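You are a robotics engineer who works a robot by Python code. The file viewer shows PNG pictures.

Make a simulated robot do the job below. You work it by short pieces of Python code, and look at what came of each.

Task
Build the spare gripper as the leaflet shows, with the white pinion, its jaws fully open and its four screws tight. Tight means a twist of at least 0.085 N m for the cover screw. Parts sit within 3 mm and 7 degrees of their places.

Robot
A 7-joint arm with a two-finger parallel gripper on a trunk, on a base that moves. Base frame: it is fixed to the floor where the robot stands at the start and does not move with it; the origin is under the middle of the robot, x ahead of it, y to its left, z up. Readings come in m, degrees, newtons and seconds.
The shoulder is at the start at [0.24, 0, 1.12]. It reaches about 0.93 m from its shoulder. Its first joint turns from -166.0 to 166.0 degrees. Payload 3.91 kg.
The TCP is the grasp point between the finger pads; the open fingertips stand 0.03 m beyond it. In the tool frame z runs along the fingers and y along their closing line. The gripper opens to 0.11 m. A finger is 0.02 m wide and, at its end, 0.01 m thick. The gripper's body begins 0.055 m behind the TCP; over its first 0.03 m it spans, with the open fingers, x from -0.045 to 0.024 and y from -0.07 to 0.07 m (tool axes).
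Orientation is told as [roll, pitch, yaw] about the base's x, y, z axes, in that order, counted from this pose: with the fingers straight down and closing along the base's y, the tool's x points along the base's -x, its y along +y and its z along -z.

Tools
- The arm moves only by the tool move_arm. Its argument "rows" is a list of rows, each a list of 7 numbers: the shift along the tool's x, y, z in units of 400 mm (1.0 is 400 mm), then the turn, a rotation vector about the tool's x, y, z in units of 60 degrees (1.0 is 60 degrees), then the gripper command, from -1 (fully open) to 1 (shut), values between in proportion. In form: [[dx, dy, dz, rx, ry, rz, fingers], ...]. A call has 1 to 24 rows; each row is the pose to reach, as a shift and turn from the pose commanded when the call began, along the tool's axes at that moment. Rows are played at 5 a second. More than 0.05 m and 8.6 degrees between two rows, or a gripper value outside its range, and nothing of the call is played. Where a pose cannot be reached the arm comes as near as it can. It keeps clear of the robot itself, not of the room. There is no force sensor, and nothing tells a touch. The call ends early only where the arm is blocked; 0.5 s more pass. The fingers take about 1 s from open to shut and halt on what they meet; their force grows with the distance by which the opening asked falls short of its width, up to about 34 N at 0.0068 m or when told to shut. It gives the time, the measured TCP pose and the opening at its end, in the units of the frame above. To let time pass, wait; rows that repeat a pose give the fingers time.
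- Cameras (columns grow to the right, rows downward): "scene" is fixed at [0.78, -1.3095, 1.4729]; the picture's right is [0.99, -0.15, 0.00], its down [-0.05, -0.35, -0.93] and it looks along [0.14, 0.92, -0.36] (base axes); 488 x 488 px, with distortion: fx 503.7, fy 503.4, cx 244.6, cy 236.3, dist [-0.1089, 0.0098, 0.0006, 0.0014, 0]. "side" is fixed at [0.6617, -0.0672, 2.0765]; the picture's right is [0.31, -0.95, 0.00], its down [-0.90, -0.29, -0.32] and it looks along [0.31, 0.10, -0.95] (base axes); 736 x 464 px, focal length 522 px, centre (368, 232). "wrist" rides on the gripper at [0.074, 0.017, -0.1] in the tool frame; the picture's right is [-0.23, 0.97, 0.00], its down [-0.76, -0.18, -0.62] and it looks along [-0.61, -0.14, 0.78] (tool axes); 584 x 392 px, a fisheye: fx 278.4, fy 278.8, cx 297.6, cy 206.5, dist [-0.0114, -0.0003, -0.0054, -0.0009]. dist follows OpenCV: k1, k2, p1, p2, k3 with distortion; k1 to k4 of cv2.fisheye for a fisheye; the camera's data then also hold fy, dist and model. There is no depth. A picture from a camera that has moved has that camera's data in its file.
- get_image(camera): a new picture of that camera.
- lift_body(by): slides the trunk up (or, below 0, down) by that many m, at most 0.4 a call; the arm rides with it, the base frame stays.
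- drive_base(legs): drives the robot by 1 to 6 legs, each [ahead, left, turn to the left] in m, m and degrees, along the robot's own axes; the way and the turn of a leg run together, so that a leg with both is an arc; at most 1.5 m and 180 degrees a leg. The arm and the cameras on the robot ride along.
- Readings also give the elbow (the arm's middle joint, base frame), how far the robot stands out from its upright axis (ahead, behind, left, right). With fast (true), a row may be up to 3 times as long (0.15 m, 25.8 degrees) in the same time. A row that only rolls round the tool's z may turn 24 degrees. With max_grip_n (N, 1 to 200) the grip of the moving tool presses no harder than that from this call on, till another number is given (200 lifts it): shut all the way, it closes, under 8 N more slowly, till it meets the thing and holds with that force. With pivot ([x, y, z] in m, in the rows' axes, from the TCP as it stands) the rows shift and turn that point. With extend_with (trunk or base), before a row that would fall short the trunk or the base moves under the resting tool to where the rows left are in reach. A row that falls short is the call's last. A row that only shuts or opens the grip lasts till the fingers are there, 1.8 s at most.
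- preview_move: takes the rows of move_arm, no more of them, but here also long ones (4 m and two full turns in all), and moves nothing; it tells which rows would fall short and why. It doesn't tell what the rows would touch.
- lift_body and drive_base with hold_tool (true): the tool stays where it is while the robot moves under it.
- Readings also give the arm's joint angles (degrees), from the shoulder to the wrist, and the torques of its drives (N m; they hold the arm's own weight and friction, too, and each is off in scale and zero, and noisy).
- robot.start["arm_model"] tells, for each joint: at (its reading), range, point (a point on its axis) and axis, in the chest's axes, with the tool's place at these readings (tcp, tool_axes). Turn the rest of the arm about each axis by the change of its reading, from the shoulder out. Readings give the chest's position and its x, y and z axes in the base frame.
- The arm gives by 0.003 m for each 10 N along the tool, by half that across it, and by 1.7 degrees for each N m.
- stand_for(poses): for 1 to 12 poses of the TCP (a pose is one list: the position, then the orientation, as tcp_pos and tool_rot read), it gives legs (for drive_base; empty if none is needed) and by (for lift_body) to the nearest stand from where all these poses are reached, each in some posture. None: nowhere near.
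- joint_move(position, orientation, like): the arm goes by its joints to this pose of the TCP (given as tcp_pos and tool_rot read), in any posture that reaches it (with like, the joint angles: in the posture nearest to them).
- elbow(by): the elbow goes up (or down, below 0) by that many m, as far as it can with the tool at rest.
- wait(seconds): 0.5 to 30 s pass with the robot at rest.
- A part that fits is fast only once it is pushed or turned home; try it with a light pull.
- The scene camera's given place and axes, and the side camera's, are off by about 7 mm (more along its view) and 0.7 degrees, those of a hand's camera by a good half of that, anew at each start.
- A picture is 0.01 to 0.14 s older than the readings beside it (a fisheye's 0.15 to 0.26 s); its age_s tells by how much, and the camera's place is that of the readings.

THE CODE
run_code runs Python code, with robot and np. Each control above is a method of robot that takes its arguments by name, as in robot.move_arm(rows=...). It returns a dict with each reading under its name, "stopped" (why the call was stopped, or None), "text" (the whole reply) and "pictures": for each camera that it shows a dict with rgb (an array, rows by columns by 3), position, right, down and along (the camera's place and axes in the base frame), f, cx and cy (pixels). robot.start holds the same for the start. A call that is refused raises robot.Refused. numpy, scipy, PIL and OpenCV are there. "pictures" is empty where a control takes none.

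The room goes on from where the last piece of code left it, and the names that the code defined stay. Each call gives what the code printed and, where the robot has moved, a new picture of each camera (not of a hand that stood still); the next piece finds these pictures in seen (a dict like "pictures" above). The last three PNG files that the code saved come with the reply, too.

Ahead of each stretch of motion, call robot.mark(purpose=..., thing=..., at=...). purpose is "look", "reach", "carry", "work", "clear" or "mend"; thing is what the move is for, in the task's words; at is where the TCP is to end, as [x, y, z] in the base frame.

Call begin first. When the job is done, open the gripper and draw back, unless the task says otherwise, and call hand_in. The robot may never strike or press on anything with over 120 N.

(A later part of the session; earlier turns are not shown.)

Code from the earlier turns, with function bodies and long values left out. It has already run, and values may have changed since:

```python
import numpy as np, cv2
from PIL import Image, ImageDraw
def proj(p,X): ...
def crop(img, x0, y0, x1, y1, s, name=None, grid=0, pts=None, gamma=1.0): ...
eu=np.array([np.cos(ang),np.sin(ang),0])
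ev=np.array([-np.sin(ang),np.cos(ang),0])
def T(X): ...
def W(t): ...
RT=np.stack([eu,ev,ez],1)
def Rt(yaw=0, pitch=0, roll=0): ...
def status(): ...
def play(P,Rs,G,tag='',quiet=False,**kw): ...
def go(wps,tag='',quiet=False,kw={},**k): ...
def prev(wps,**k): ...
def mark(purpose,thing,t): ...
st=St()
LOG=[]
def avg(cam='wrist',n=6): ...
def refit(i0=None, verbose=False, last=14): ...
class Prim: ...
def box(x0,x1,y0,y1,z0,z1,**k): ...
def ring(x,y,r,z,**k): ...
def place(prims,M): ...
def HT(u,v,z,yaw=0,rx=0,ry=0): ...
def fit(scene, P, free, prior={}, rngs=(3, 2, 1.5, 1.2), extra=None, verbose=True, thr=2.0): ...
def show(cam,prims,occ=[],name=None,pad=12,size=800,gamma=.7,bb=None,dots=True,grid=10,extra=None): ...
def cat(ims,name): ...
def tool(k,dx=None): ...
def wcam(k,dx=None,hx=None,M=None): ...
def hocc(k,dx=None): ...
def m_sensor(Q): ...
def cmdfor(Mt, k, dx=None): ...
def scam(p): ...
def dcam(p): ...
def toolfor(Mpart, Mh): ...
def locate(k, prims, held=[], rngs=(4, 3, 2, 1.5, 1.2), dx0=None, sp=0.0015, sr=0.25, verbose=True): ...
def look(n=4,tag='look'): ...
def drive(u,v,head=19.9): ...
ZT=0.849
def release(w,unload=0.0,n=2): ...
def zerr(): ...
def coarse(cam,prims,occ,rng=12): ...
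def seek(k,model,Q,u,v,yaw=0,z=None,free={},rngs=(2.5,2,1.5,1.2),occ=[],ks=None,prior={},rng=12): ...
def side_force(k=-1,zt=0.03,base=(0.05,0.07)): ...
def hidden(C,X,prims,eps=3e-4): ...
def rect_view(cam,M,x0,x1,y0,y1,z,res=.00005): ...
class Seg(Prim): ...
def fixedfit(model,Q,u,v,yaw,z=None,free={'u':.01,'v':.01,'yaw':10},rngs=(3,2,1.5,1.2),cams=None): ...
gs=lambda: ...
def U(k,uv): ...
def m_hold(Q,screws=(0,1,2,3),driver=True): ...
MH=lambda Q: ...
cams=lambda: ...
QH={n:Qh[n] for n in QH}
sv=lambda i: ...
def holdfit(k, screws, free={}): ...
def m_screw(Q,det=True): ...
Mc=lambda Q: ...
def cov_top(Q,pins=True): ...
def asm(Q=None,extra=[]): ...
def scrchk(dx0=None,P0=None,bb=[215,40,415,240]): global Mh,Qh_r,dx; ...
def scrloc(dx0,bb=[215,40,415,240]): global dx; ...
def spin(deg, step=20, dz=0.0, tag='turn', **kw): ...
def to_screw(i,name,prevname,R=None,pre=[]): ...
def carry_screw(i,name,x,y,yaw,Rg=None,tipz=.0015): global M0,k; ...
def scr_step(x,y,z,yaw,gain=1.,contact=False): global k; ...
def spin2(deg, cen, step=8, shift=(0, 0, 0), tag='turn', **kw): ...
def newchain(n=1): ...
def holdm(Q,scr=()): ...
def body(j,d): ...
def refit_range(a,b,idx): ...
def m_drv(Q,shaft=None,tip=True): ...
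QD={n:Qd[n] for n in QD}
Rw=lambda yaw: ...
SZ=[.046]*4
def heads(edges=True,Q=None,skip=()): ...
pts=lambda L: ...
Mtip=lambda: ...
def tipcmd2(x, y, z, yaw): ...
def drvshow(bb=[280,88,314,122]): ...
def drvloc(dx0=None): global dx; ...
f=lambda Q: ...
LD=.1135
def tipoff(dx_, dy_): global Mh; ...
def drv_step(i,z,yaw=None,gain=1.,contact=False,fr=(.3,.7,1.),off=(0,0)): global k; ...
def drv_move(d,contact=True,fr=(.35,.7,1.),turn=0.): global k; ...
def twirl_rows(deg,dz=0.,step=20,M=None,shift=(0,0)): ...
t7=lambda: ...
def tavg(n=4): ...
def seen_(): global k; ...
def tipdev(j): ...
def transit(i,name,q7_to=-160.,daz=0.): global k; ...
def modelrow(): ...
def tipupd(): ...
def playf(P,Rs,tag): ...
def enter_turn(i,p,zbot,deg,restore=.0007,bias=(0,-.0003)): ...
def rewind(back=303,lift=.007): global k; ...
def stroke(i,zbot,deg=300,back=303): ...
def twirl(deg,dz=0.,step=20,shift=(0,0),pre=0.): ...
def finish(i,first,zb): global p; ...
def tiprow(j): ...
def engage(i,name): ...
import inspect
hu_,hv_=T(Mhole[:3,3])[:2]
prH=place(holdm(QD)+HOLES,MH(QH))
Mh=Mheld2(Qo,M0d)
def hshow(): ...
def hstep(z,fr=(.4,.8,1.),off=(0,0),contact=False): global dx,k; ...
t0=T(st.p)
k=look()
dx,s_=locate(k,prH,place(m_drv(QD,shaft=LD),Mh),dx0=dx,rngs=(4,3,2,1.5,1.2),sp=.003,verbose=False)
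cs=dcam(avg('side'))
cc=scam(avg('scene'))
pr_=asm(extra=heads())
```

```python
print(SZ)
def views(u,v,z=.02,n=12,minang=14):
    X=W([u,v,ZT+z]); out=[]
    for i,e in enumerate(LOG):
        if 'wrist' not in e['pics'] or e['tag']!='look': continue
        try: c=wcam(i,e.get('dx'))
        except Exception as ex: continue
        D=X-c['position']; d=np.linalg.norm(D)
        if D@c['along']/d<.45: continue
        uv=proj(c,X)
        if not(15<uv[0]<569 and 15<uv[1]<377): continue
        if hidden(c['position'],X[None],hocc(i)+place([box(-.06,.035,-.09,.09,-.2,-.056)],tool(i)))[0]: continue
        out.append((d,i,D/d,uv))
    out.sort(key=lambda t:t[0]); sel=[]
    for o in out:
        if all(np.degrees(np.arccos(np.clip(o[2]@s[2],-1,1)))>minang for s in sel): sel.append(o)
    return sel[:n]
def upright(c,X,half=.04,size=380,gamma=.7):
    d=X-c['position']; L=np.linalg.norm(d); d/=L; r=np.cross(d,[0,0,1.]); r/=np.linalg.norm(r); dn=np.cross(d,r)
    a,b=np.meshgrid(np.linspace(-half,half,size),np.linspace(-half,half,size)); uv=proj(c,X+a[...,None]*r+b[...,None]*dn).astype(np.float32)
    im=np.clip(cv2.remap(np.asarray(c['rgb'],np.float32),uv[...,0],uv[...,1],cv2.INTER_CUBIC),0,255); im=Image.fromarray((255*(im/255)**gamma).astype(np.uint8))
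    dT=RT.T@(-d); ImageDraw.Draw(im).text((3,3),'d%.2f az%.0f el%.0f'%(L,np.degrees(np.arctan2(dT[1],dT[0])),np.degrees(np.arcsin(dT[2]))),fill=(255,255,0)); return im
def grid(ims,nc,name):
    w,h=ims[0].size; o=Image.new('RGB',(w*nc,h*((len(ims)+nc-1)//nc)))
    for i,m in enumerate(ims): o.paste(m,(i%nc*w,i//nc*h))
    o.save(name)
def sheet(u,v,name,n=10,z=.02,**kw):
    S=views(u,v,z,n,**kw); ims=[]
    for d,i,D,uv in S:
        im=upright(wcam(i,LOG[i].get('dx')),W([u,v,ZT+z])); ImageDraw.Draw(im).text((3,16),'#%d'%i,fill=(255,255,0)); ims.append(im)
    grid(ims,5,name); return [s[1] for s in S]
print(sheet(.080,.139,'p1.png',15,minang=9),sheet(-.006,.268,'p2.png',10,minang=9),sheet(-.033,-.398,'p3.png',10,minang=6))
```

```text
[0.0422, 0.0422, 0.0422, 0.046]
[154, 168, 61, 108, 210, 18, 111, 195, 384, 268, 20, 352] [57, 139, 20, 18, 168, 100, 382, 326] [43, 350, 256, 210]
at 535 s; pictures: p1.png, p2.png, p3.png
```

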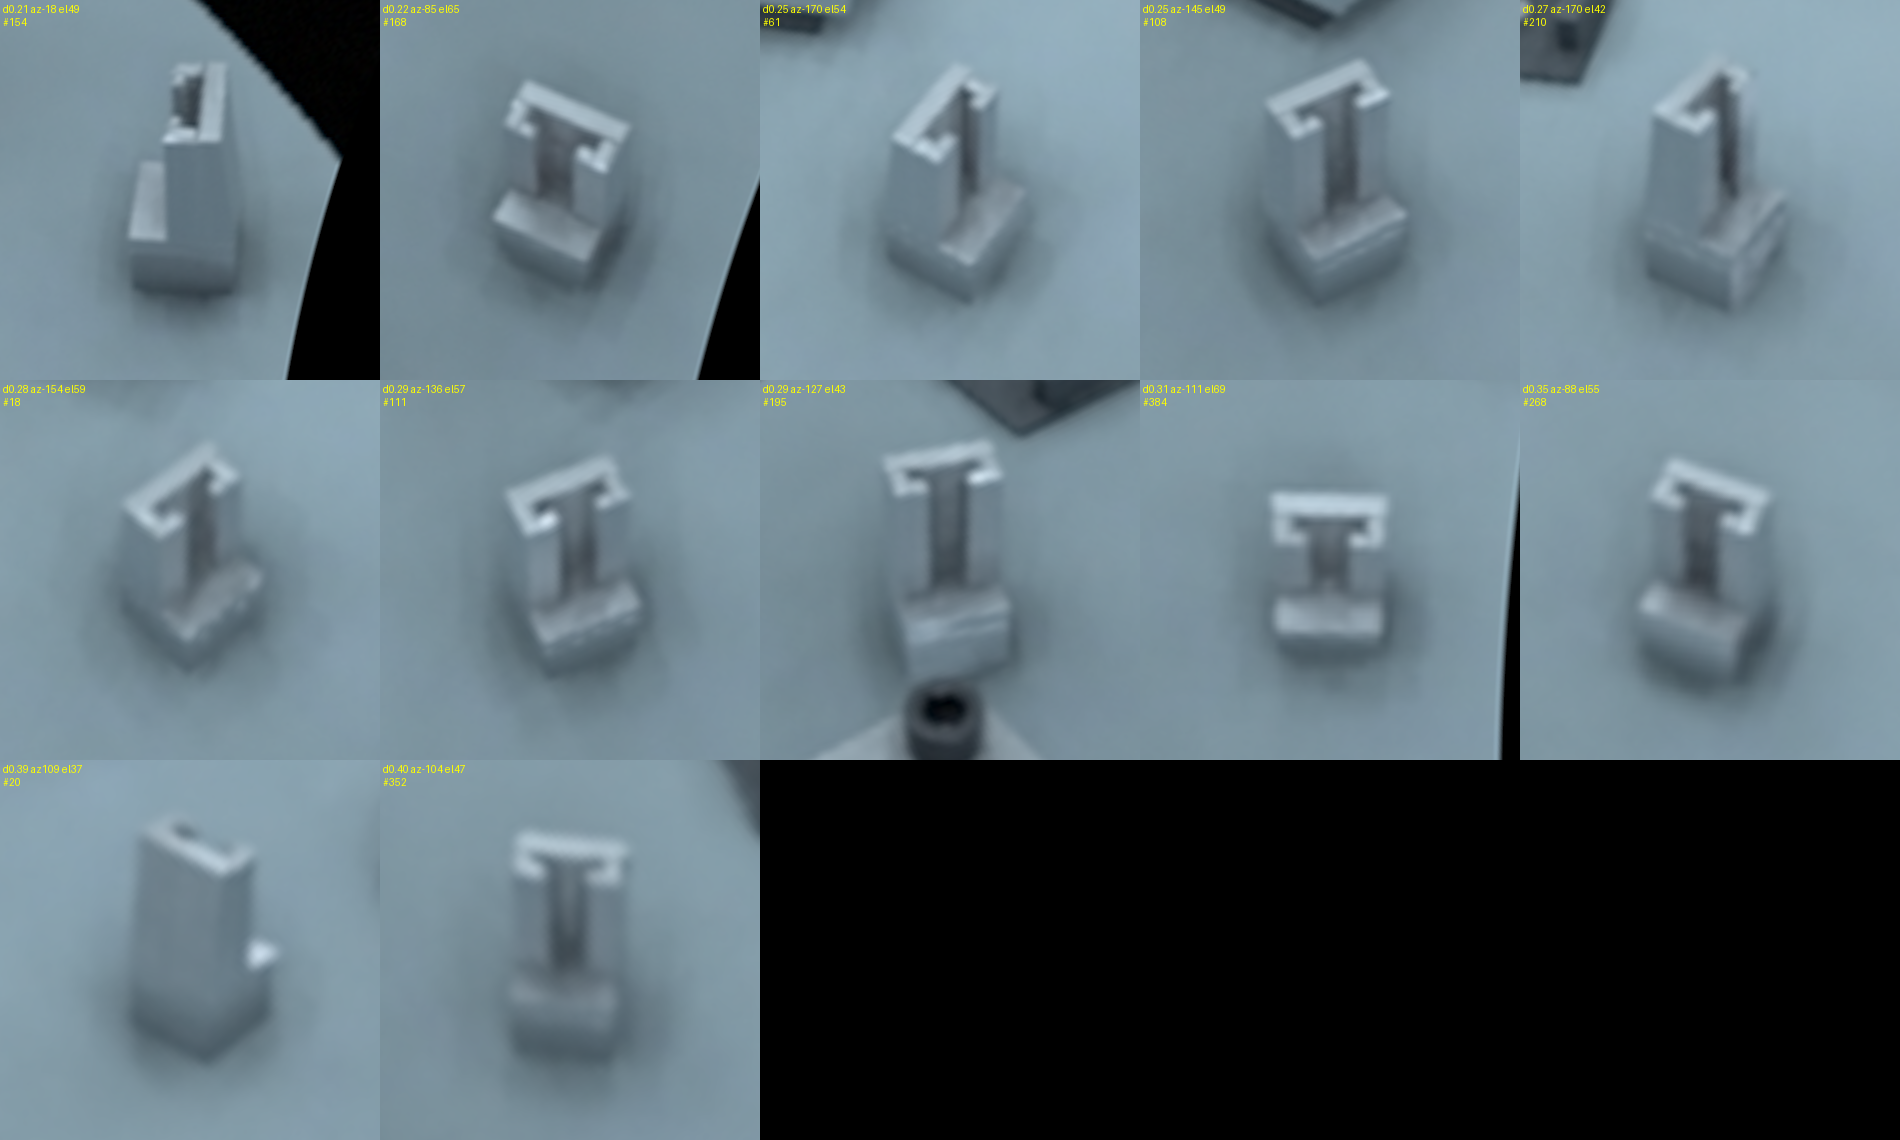

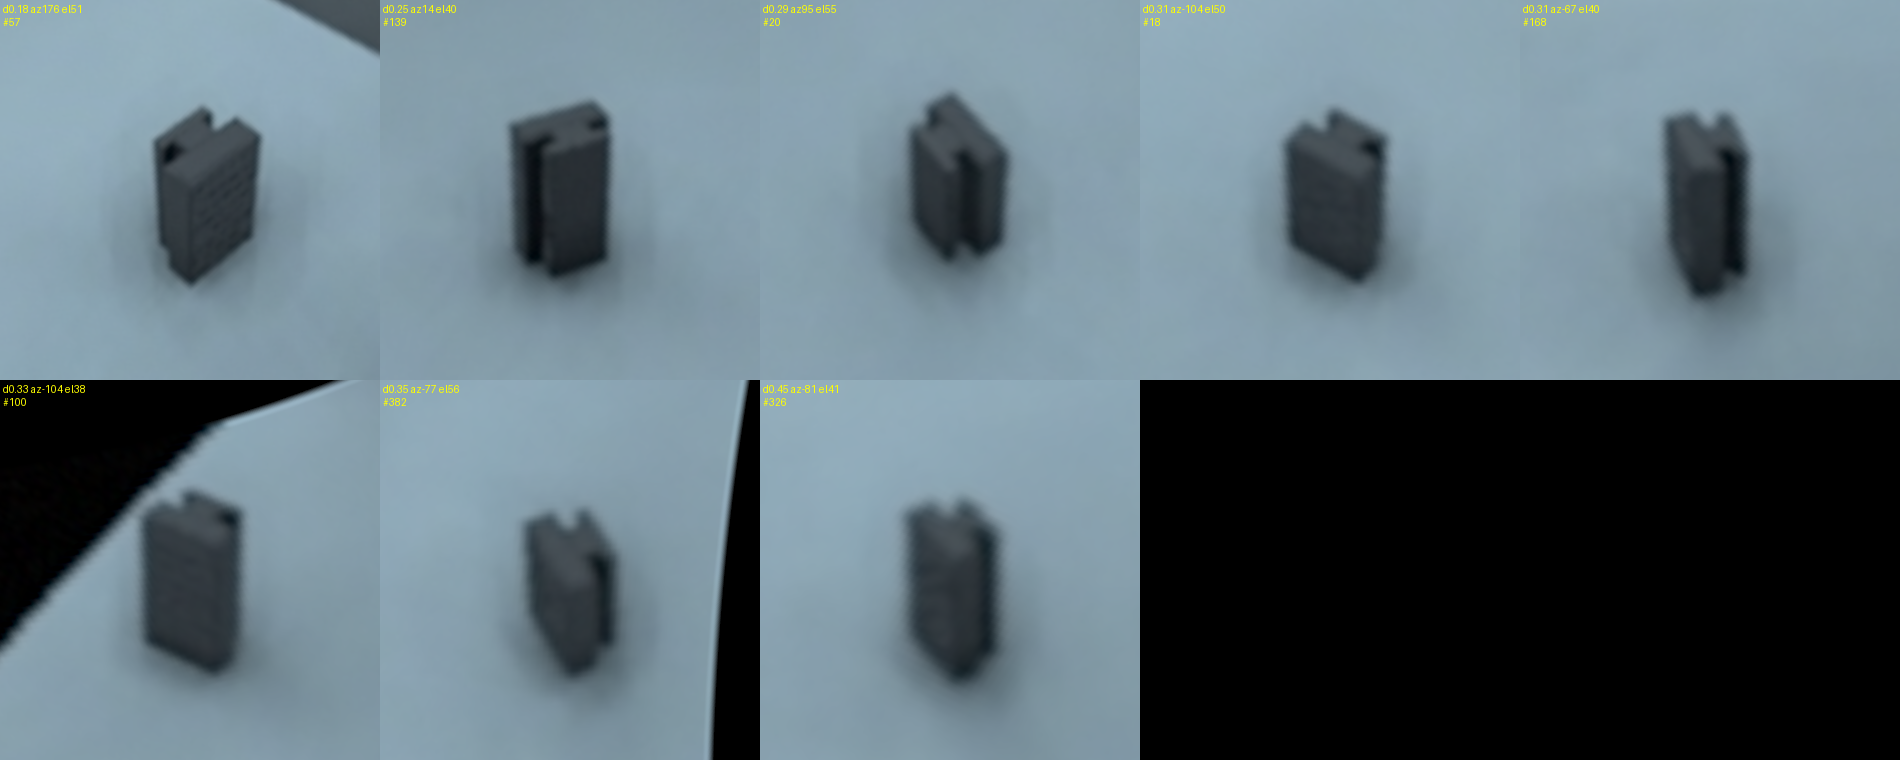

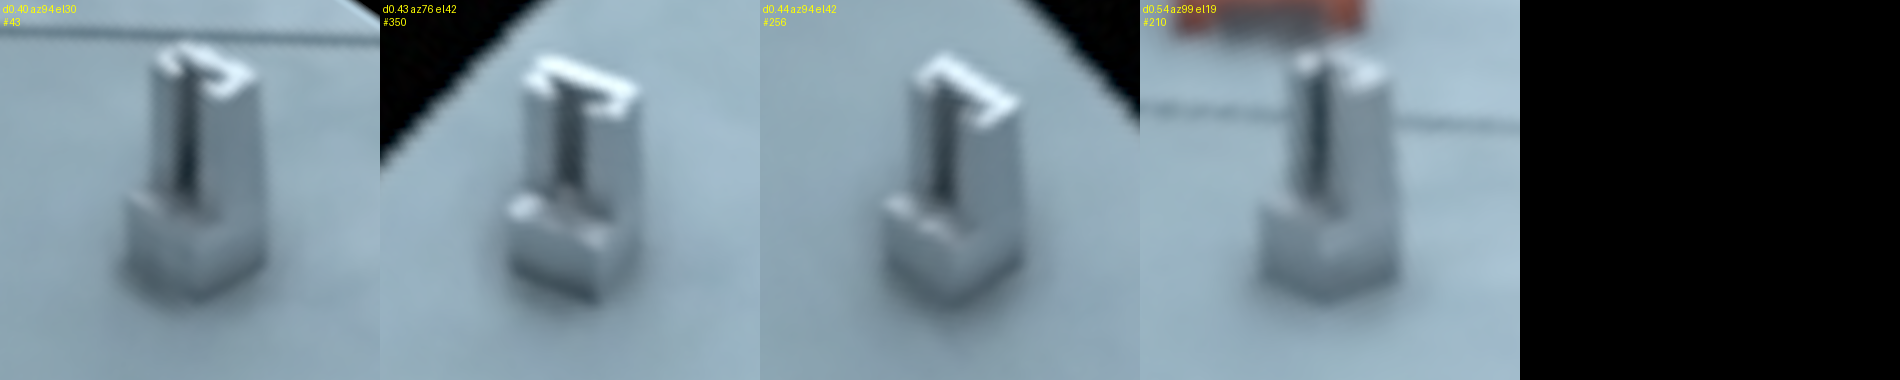

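```python
SZ[3]=.0422
def m_fing(Q,slot=True):
    a,b,w,h0,h=Q['fa'],Q['fb'],Q['fw'],Q['f0'],Q['fh']; xf,xt=Q['ff'],Q['ft']; x1,x2,n,m=Q['f1'],Q['f2'],Q['fn'],Q['fm']
    o=[box(-b,a,-w,w,0,h0,use='bv'),Seg((a,-w,h0),(a,w,h0))]+[Seg((xf,s*w,h0),(a,s*w,h0)) for s in(-1,1)]
    bl=Prim([[-b,-w,h0],[xf,-w,h0],[xf,w,h0],[-b,w,h0]],[[xt,-w,h],[xf,-w,h],[xf,w,h],[xt,w,h]],use='v'); o.append(bl)
    e=2e-4; top=[[xt,-w],[xf,-w],[xf,-n],[x1,-n],[x1,-m],[x2,-m],[x2,m],[x1,m],[x1,n],[xf,n],[xf,w],[xt,w]]
    o+=[Seg((*top[i],h+e),(*top[(i+1)%12],h+e)) for i in range(12) if slot or i in(0,10,11)]
    if slot: o+=[Seg((xf+e,s*n,h0),(xf+e,s*n,h)) for s in(-1,1)]
    return o
QG=dict(fa=.011,fb=.011,fw=.011,f0=.016,fh=.046,ff=.0035,ft=-.008,f1=.0008,f2=-.003,fn=.004,fm=.0075)
def m_pad(Q):
    t,w,h,nl,n,ht,m=[Q[x] for x in('dt','dw_','dh_','dn','dnw','dht','dm')]
    top=[[t,-w],[t,w],[0,w],[0,n],[-nl,n],[-nl,m],[-nl-ht,m],[-nl-ht,-m],[-nl,-m],[-nl,-n],[0,-n],[0,-w]]
    return [box(0,t,-w,w,0,h,use='bv'),box(-nl,0,-n,n,0,h,use='b'),box(-nl-ht,-nl,-m,m,0,h,use='bv')]+[Seg((*top[i],h+1e-4),(*top[(i+1)%12],h+1e-4)) for i in range(12)]
QPd=dict(dt=.006,dw_=.010,dh_=.030,dn=.0035,dnw=.0035,dht=.003,dm=.007)
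def mv(model,Q,ks,u,v,yaw,free,rngs=(2.5,2,1.5,1.2),P0=None,co=True):
    P={**Q,'u':u,'v':v,'yaw':yaw}; F=dict(free)
    for i in ks:
        d=np.zeros(3)
        if co: sh,d=coarse(wcam(i,LOG[i].get('dx')),place(model(Q),HT(u,v,ZT,yaw)),hocc(i),8)
        P['a%d'%i]=d@eu; P['b%d'%i]=d@ev; F['a%d'%i]=F['b%d'%i]=.003
    if P0: P.update({n:P0[n] for n in P0 if n[0] in 'ab' and n[1:].isdigit()})
    f=lambda Q:[(wcam(i,LOG[i].get('dx')),place(model(Q),HT(Q['u']+Q['a%d'%i],Q['v']+Q['b%d'%i],ZT,Q['yaw'])),[]) for i in ks]
    Qo=fit(f,P,F,rngs=rngs); return Qo,f(Qo)
ksF=[154,168,61,108,210,18,111,195,384,20]
QFa,S=mv(m_fing,QG,ksF,.079,.139,-111,{'yaw':4,**{n:.0015 for n in QG if n!='fa'}})
grid([show(*s,size=380,pad=5,grid=0).resize((380,380)) for s in S],5,'p1.png')
ksP=[57,139,20,18,168,100,382]
QPb,S=mv(m_pad,QPd,ksP,-.006,.268,-135,{'yaw':8,**{n:.0015 for n in QPd}})
grid([show(*s,size=380,pad=5,grid=0).resize((380,380)) for s in S],5,'p2.png')
```

```text
yaw=-112.2750(0.2012) fb=0.0109(0.0001) fw=0.0110(0.0000) f0=0.0178(0.0002) fh=0.0472(0.0001) ff=0.0033(0.0001) ft=-0.0072(0.0001) f1=0.0010(0.0002) f2=-0.0031(0.0001) fn=0.0042(0.0001) fm=0.0076(0.0002) a154=0.0023(0.0002) b154=-0.0012(0.0001) a168=-0.0005(0.0001) b168=-0.0010(0.0001) a61=-0.0010(0.0001) b61=-0.0013(0.0001) a108=-0.0001(0.0001) b108=-0.0015(0.0001) a210=-0.0016(0.0002) b210=-0.0014(0.0001) a18=0.0010(0.0002) b18=0.0000(0.0001) a111=-0.0002(0.0001) b111=-0.0016(0.0001) a195=-0.0004(0.0001) b195=-0.0002(0.0002) a384=0.0001(0.0001) b384=-0.0021(0.0001) a20=-0.0011(0.0002) b20=-0.0019(0.0004)
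  n 159 mad 0.18;  n 133 mad 0.20;  n 136 mad 0.10;  n 145 mad 0.20;  n 148 mad 0.19;  n 111 mad 0.20;  n 102 mad 0.18;  n 117 mad 0.21;  n 66 mad 0.10;  n 67 mad 0.21;
yaw=-140.0371(0.3281) dt=0.0070(0.0001) dw_=0.0102(0.0001) dh_=0.0350(0.0002) dn=0.0036(0.0002) dnw=0.0037(0.0004) dht=0.0030(0.0002) dm=0.0070(0.0001) a57=0.0000(0.0002) b57=-0.0023(0.0001) a139=-0.0015(0.0002) b139=-0.0010(0.0001) a20=-0.0004(0.0001) b20=-0.0032(0.0003) a18=0.0028(0.0001) b18=-0.0001(0.0003) a168=0.0003(0.0002) b168=-0.0012(0.0005) a100=0.0017(0.0001) b100=-0.0011(0.0003) a382=0.0019(0.0002) b382=-0.0034(0.0004)
  n 171 mad 0.19;  n 114 mad 0.11;  n 85 mad 0.18;  n 68 mad 0.20;  n 78 mad 0.11;  n 70 mad 0.17;  n 56 mad 0.11;
at 535 s; pictures: p1.png, p2.png
```

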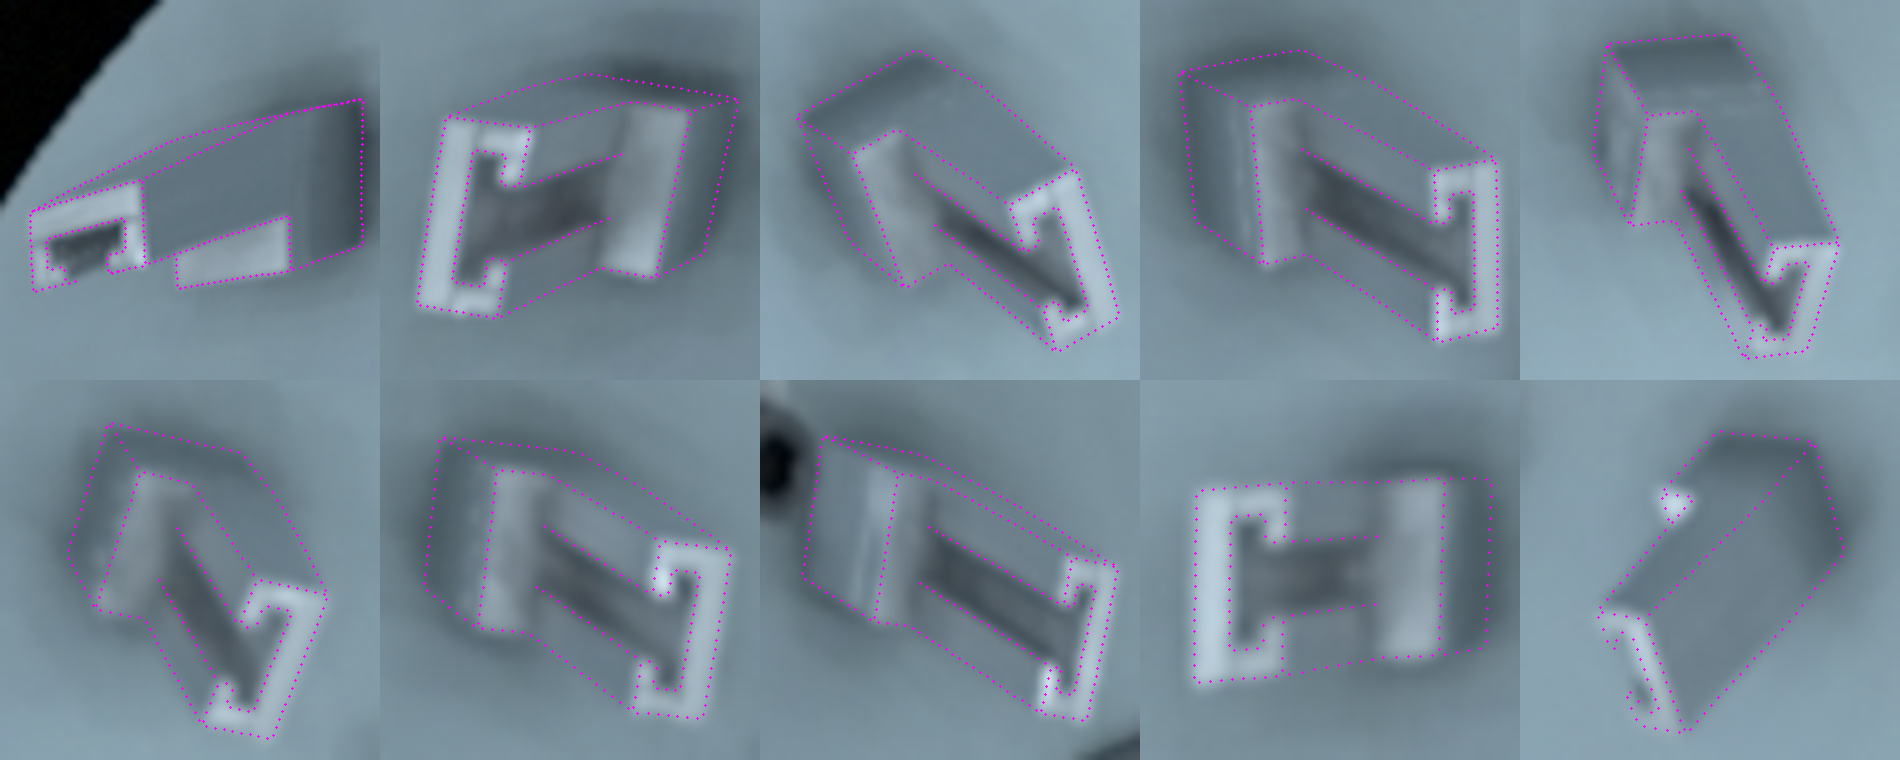

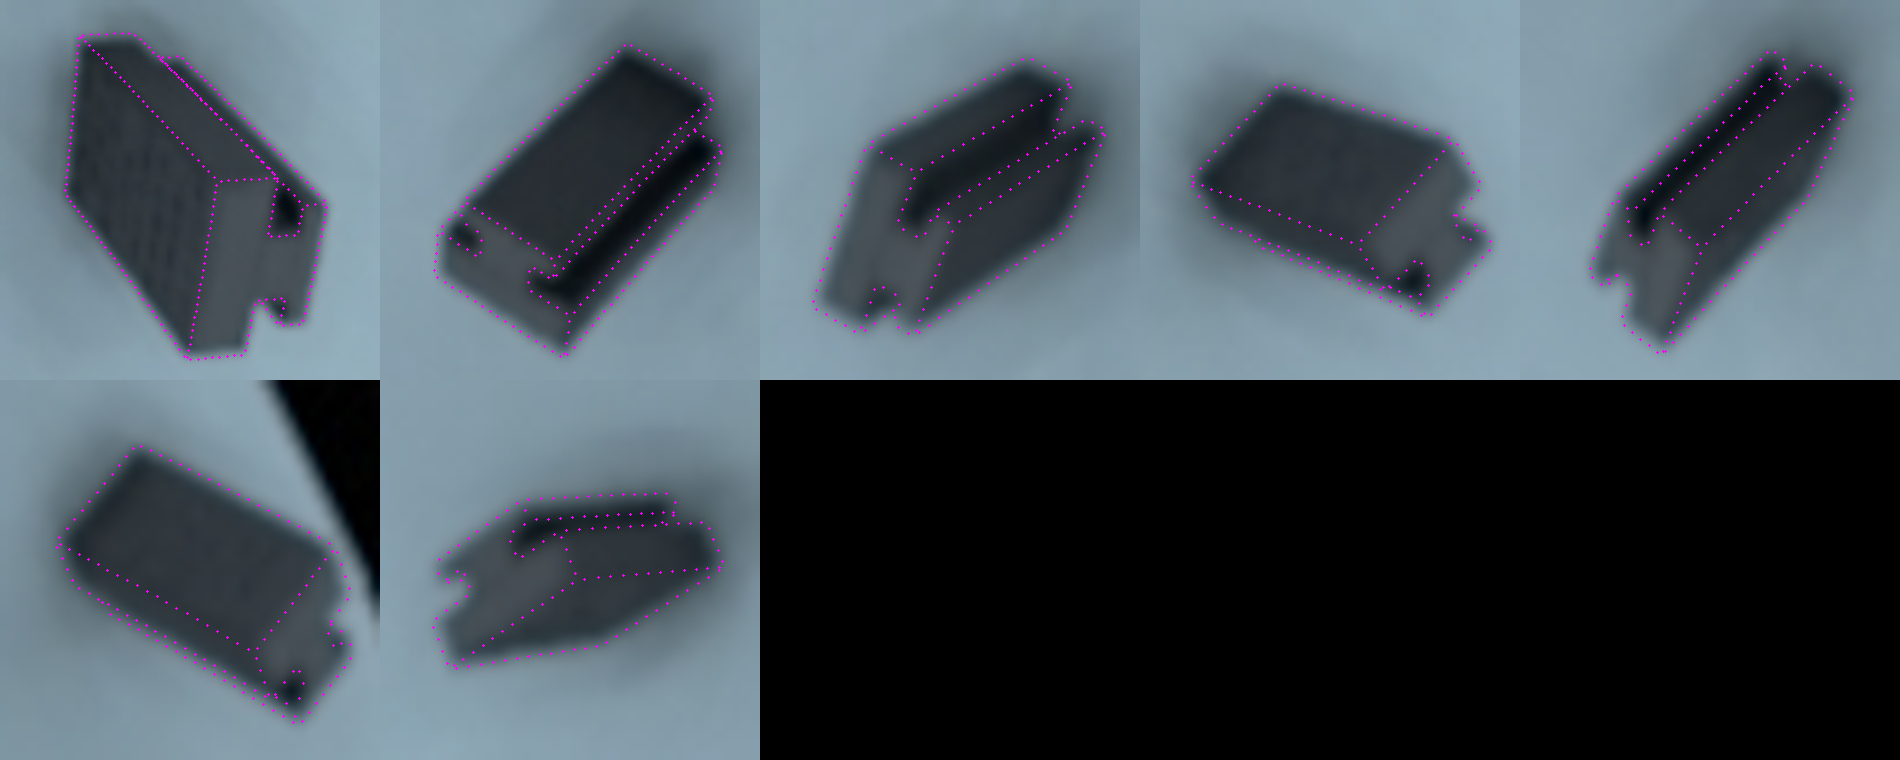

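```python
QG={n:QFa[n] for n in QG}; QPd={n:QPb[n] for n in QPd}
QN=dict(nL=.045,nW=.026,nH=.013,nr=.004)
Qn,S1=fixedfit(m_sensor,QN,.162,-.447,17,free={'u':.01,'v':.01,'yaw':10})
Qfb,S2=fixedfit(lambda Q:m_fing(Q,False),QG,-.033,-.398,50,free={'u':.01,'v':.01,'yaw':10})
Qfa,S3=fixedfit(lambda Q:m_fing(Q,False),QG,.079,.138,-112,free={'u':.01,'v':.01,'yaw':10},cams=(cs,))
grid([show(*s,size=380,pad=5,grid=0).resize((380,380)) for s in S1+S2+S3],5,'p1.png')
print(sheet(.162,-.447,'p2.png',5,z=.006,minang=6),sheet(.25,.405,'p3.png',10,minang=6))
```

```text
u=0.1633(0.0004) v=-0.4466(0.0004) yaw=18.2280(2.2844)
  n 37 mad 0.23;  n 37 mad 0.71;
u=-0.0303(0.0005) v=-0.4025(0.0006) yaw=50.5699(3.5953)
  n 15 mad 0.10;  n 23 mad 0.36;
u=0.0803(0.0007) v=0.1397(0.0006) yaw=-109.2206(4.6263)
  n 16 mad 0.16;
[252, 308] [77, 442, 396, 314]
at 535 s; pictures: p1.png, p2.png, p3.png
```

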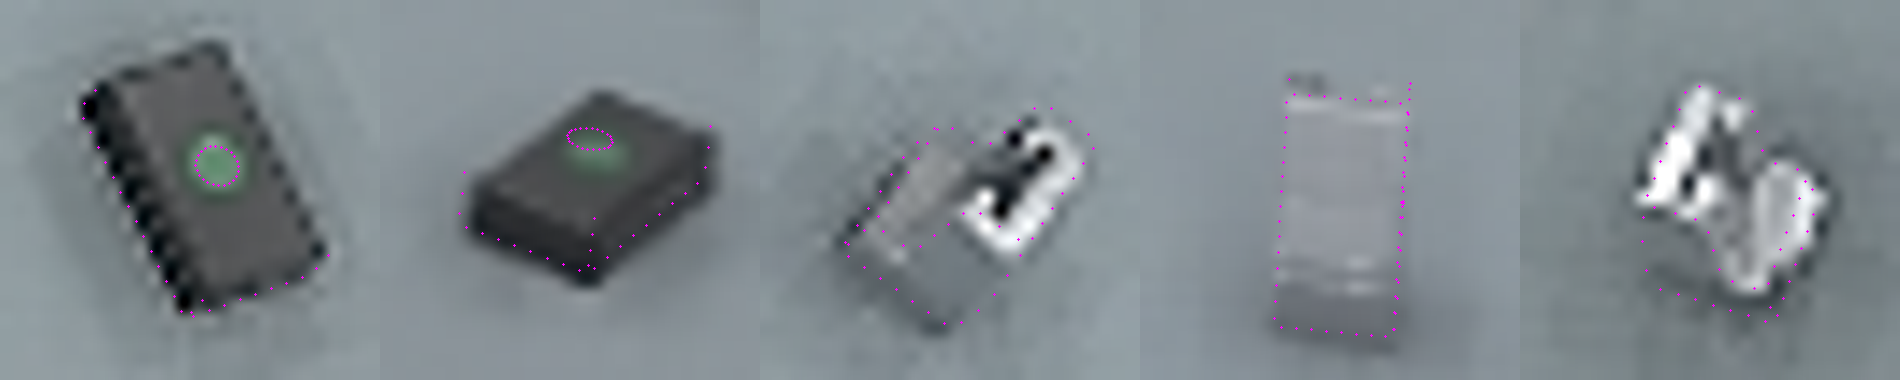

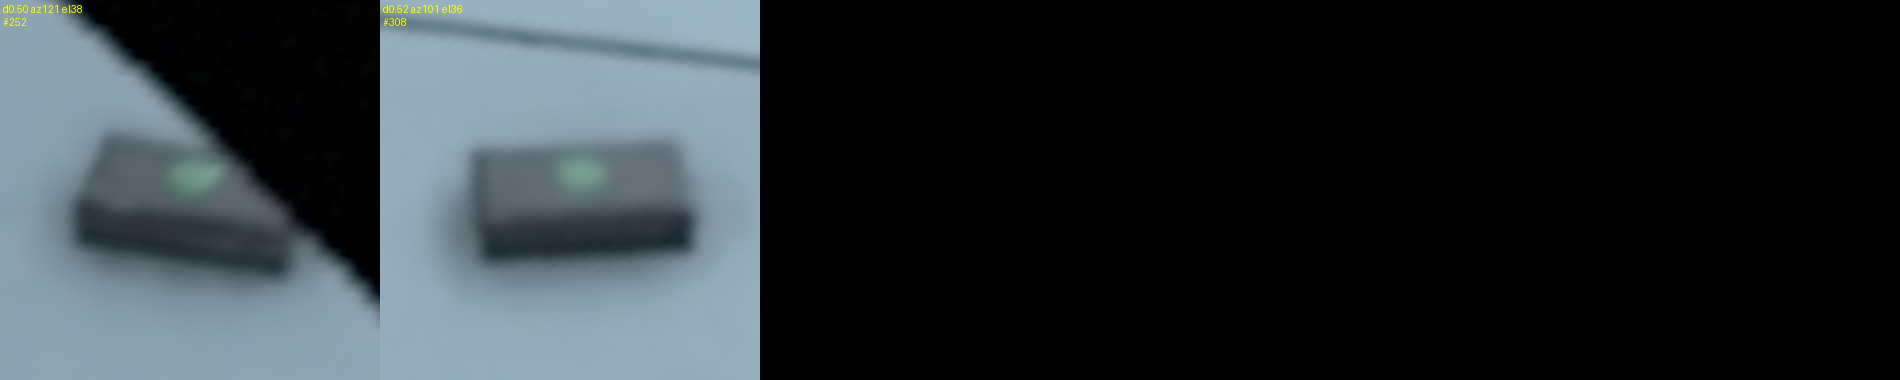

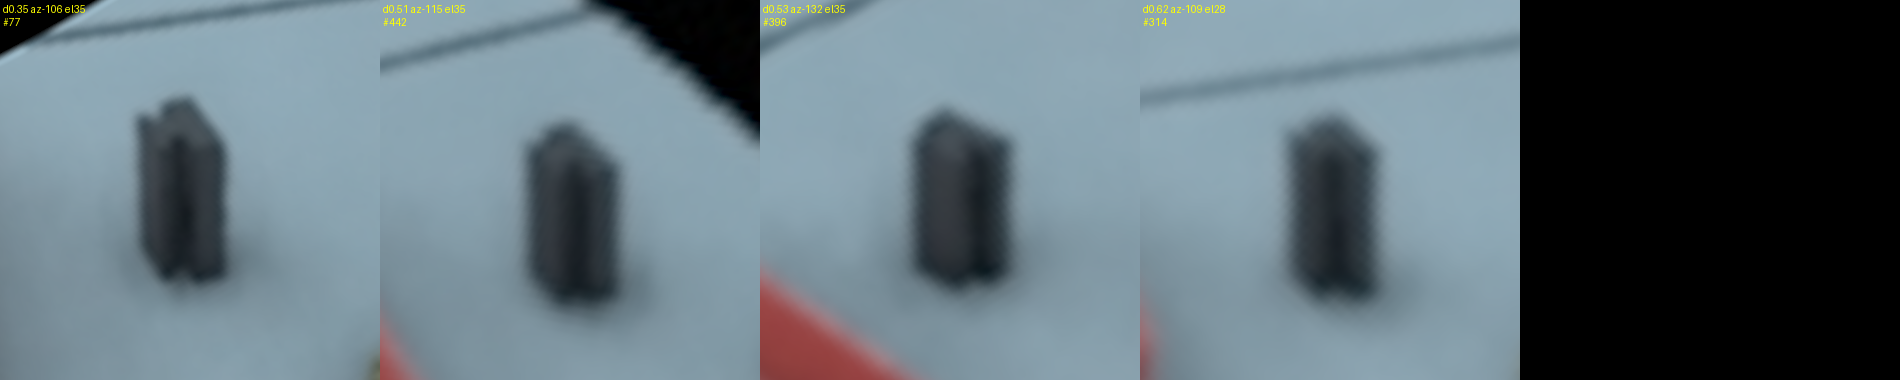

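```python
QPa,S=mv(m_pad,QPd,[77,442,396,314],.248,.405,5,{'yaw':15})
grid([show(*s,size=380,pad=5,grid=0).resize((380,380)) for s in S],5,'p1.png')
cat([crop(cs['rgb'],385,100,555,170,7),],'p2.png')
cat([crop(LOG[451]['pics']['wrist']['rgb'],355,20,475,140,7).rotate(90),crop(cc['rgb'],330,200,480,310,7)],'p3.png')
```

```text
yaw=6.1457(0.9023) a77=-0.0000(0.0002) b77=0.0024(0.0006) a442=-0.0015(0.0005) b442=-0.0063(0.0011) a396=0.0013(0.0006) b396=-0.0025(0.0007) a314=-0.0005(0.0007) b314=-0.0064(0.0020)
  n 66 mad 0.10;  n 38 mad 0.13;  n 38 mad 0.10;  n 32 mad 0.21;
at 535 s; pictures: p1.png, p2.png, p3.png
```

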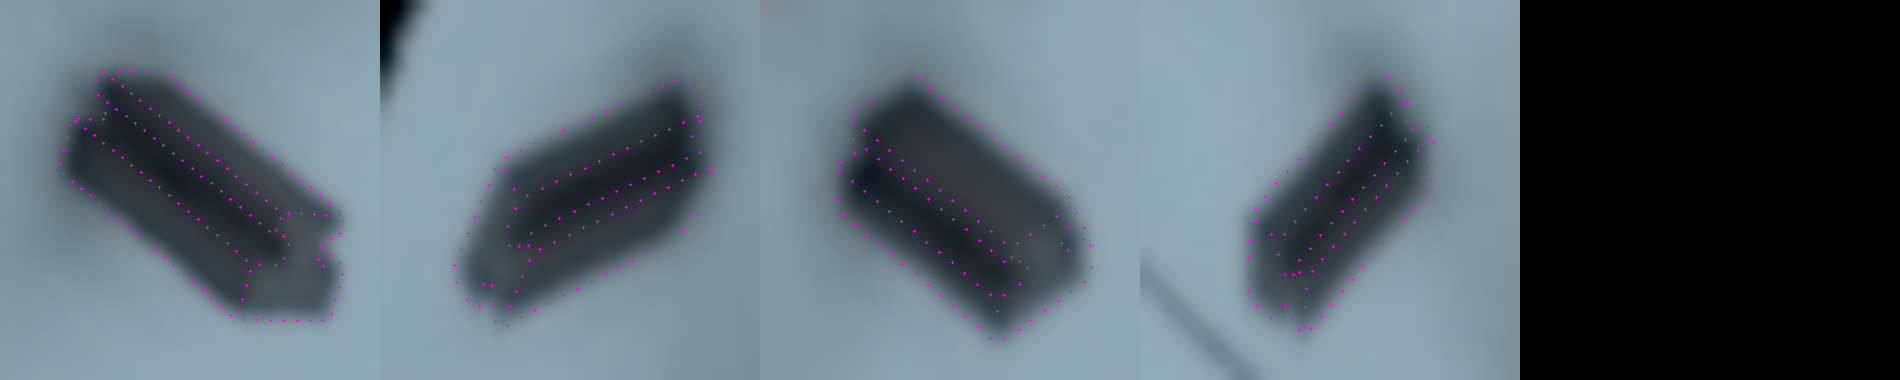

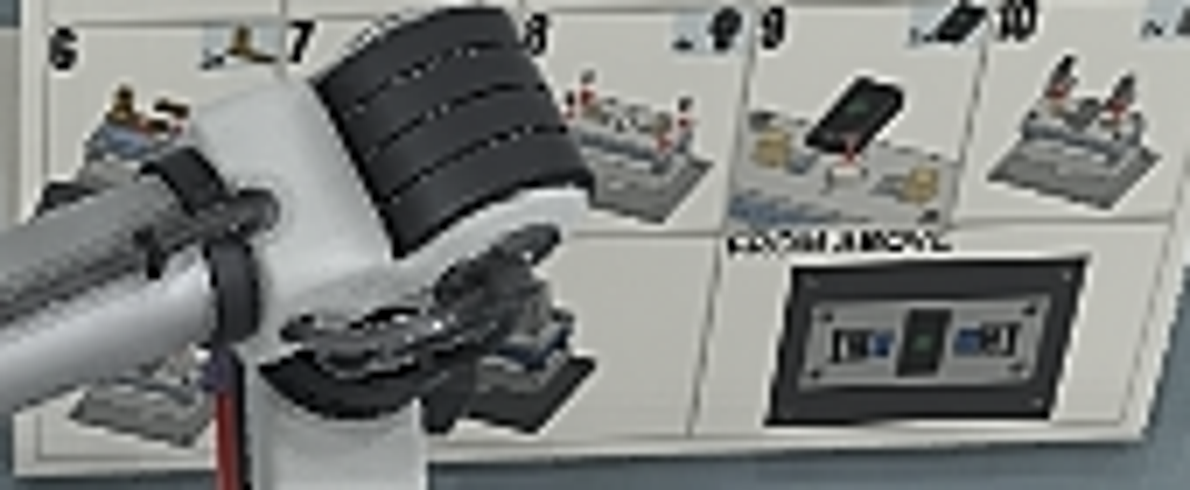

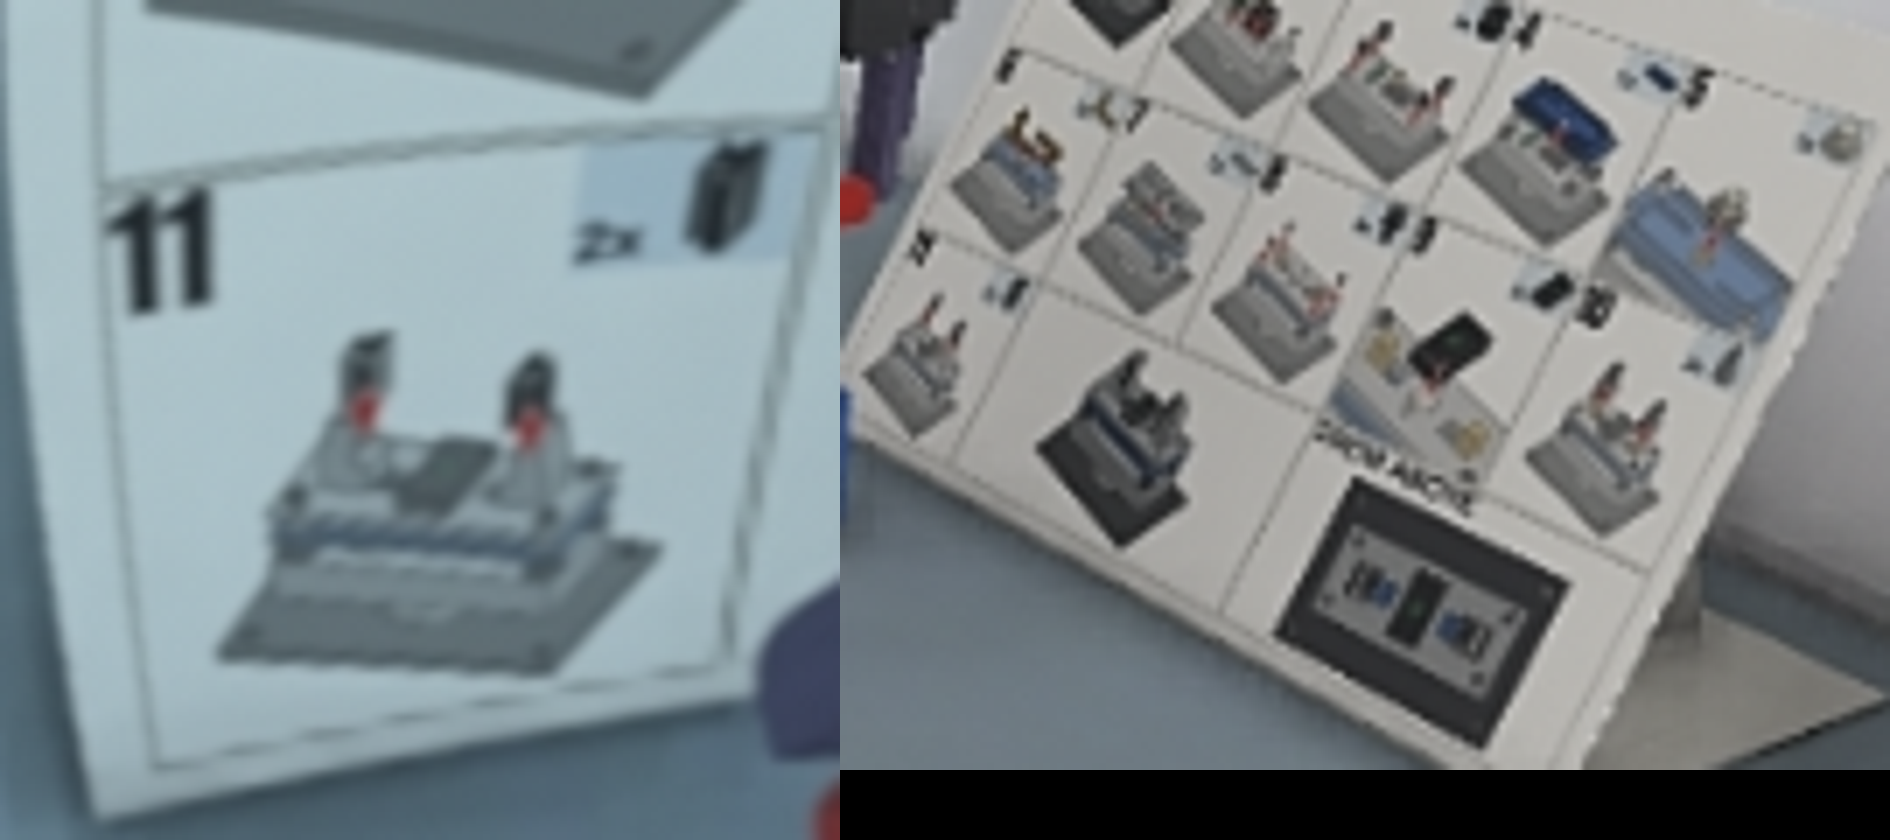

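```python
t0=T(st.p); mark('carry','T-driver',t0+[0,0,-.002])
play([W(t0+[0,0,-.002])],[st.R],[st.g],'driver'); LOG[-1]['contact']=True
t0=T(st.p); wps=[(t0+[0,0,.04],None),((0.165,-.17,1.055),Rt(-50),0.09),((0.139,-.233,0.995),Rt(18),0.044)]
prev(wps,blend=.03)
mark('clear','T-driver',t0+[0,0,.04]); release(.088,0,2)
mark('reach','palm sensor',wps[-1][0]); go(wps,'hover',blend=.03)
```

```text
#452 t 535.5 T [ 0.191  -0.1155  1.0118] rpy [  2.    7.8 -90. ] w 0.0749 | meas-cmd mm [1.6 2.5 3.8] deg [0.19 0.12 0.25] stopped None
   q [0.7, 98.6, 94.4, 68.3, -94.9, -95.7, 22.3] tq [-0.81, 23.63, -5.64, -0.4, 0.17, 0.34, 0.05] elbow [0.0169 0.1781 1.2162] chest z 1.1629
19 rows; every row is in reach
#454 t 540.8 T [ 0.1396 -0.2311  0.9947] rpy [ 0.   0.  18.3] w 0.0441 | meas-cmd mm [ 0.6  1.9 -0.3] deg [0.  0.  0.3] stopped None
   q [12.8, 98.2, 97.7, 61.8, -100.9, -87.2, -91.5] tq [0.49, 30.04, -6.65, -0.16, 0.14, 0.21, 0.07] elbow [0.0027 0.1041 1.2123] chest z 1.164
at 541 s; pictures: scene, wrist, side
```

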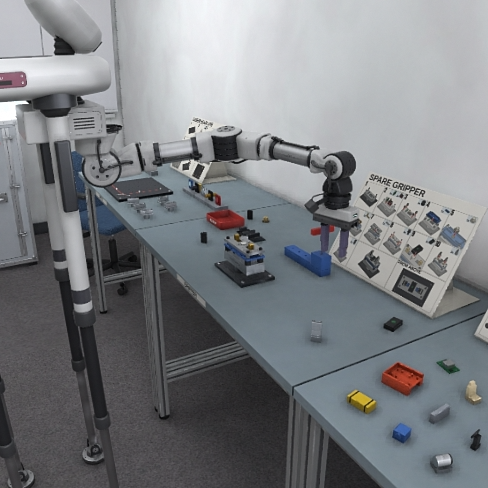

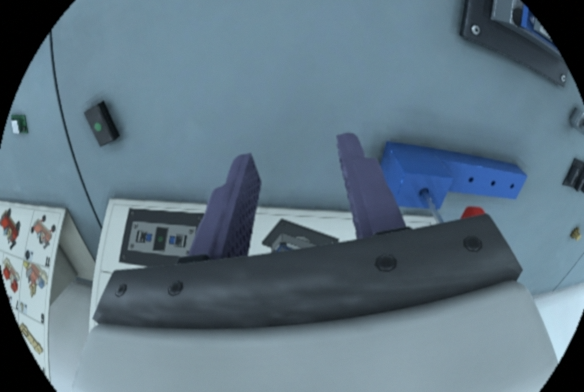

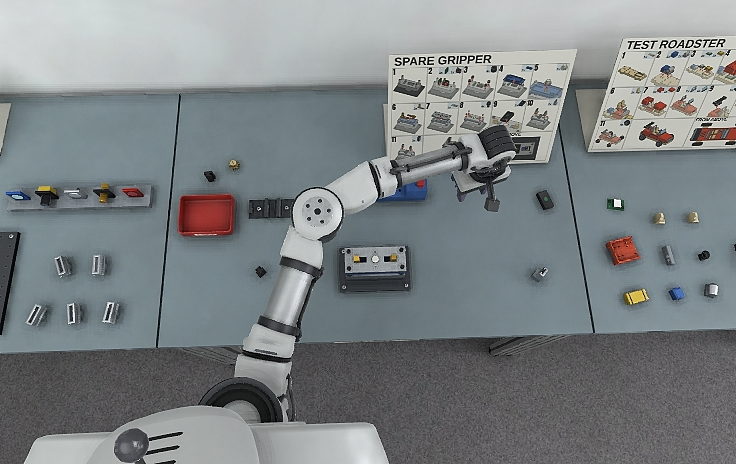

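```python
mark('reach','palm sensor',(0.163,-.447,0.995))
drive(-.555,0.0); k=look(); refit(); status()
def m_sens(Q): return [box(-Q['nL']/2,Q['nL']/2,-Q['nW']/2,Q['nW']/2,0,Q['nH']),ring(0,0,Q['nr'],Q['nH']+1e-4)]
Qn,S=seek(k,m_sens,QN,.163,-.447,18,free={'nL':.002,'nW':.002,'nr':.001,'nH':.001})
cat([show(*S[0],size=800,pad=8),show(*S[0],size=800,pad=8,dots=False)],'p1.png')
```

```text
#455 t 543.4 T [ 0.1654 -0.4429  0.9949] rpy [ 0.1  0.  18.2] w 0.0441 | meas-cmd mm [ 3.1  0.9 -0.1] deg [0.1  0.03 0.13] stopped None
   q [12.9, 98.2, 97.6, 61.6, -100.8, -87.2, -91.3] tq [0.41, 30.11, -6.92, 0.15, 0.07, 0.02, 0.05] elbow [ 0.0246 -0.1082  1.2142] chest z 1.1645
base [-0.5573 -0.0004  0.    ] 20.5 20.47557178831767
#456 t 543.9 T [ 0.1655 -0.443   0.995 ] rpy [ 0.   0.  18.2] w 0.0441 | meas-cmd mm [-0.3  0.3 -0.4] deg [0.02 0.02 0.  ] stopped None
   q [12.9, 98.2, 97.6, 61.6, -100.8, -87.2, -91.3] tq [0.35, 29.59, -6.67, -0.37, 0.0, 0.04, 0.06] elbow [ 0.0259 -0.1107  1.2123] chest z 1.1645
coarse [2. 2.]
u=0.1649(0.0002) v=-0.4449(0.0001) nL=0.0458(0.0003) nW=0.0256(0.0002) nr=0.0047(0.0001) nH=0.0128(0.0007)
  n 167 mad 0.20;
at 544 s; pictures: scene, wrist, side, p1.png
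```

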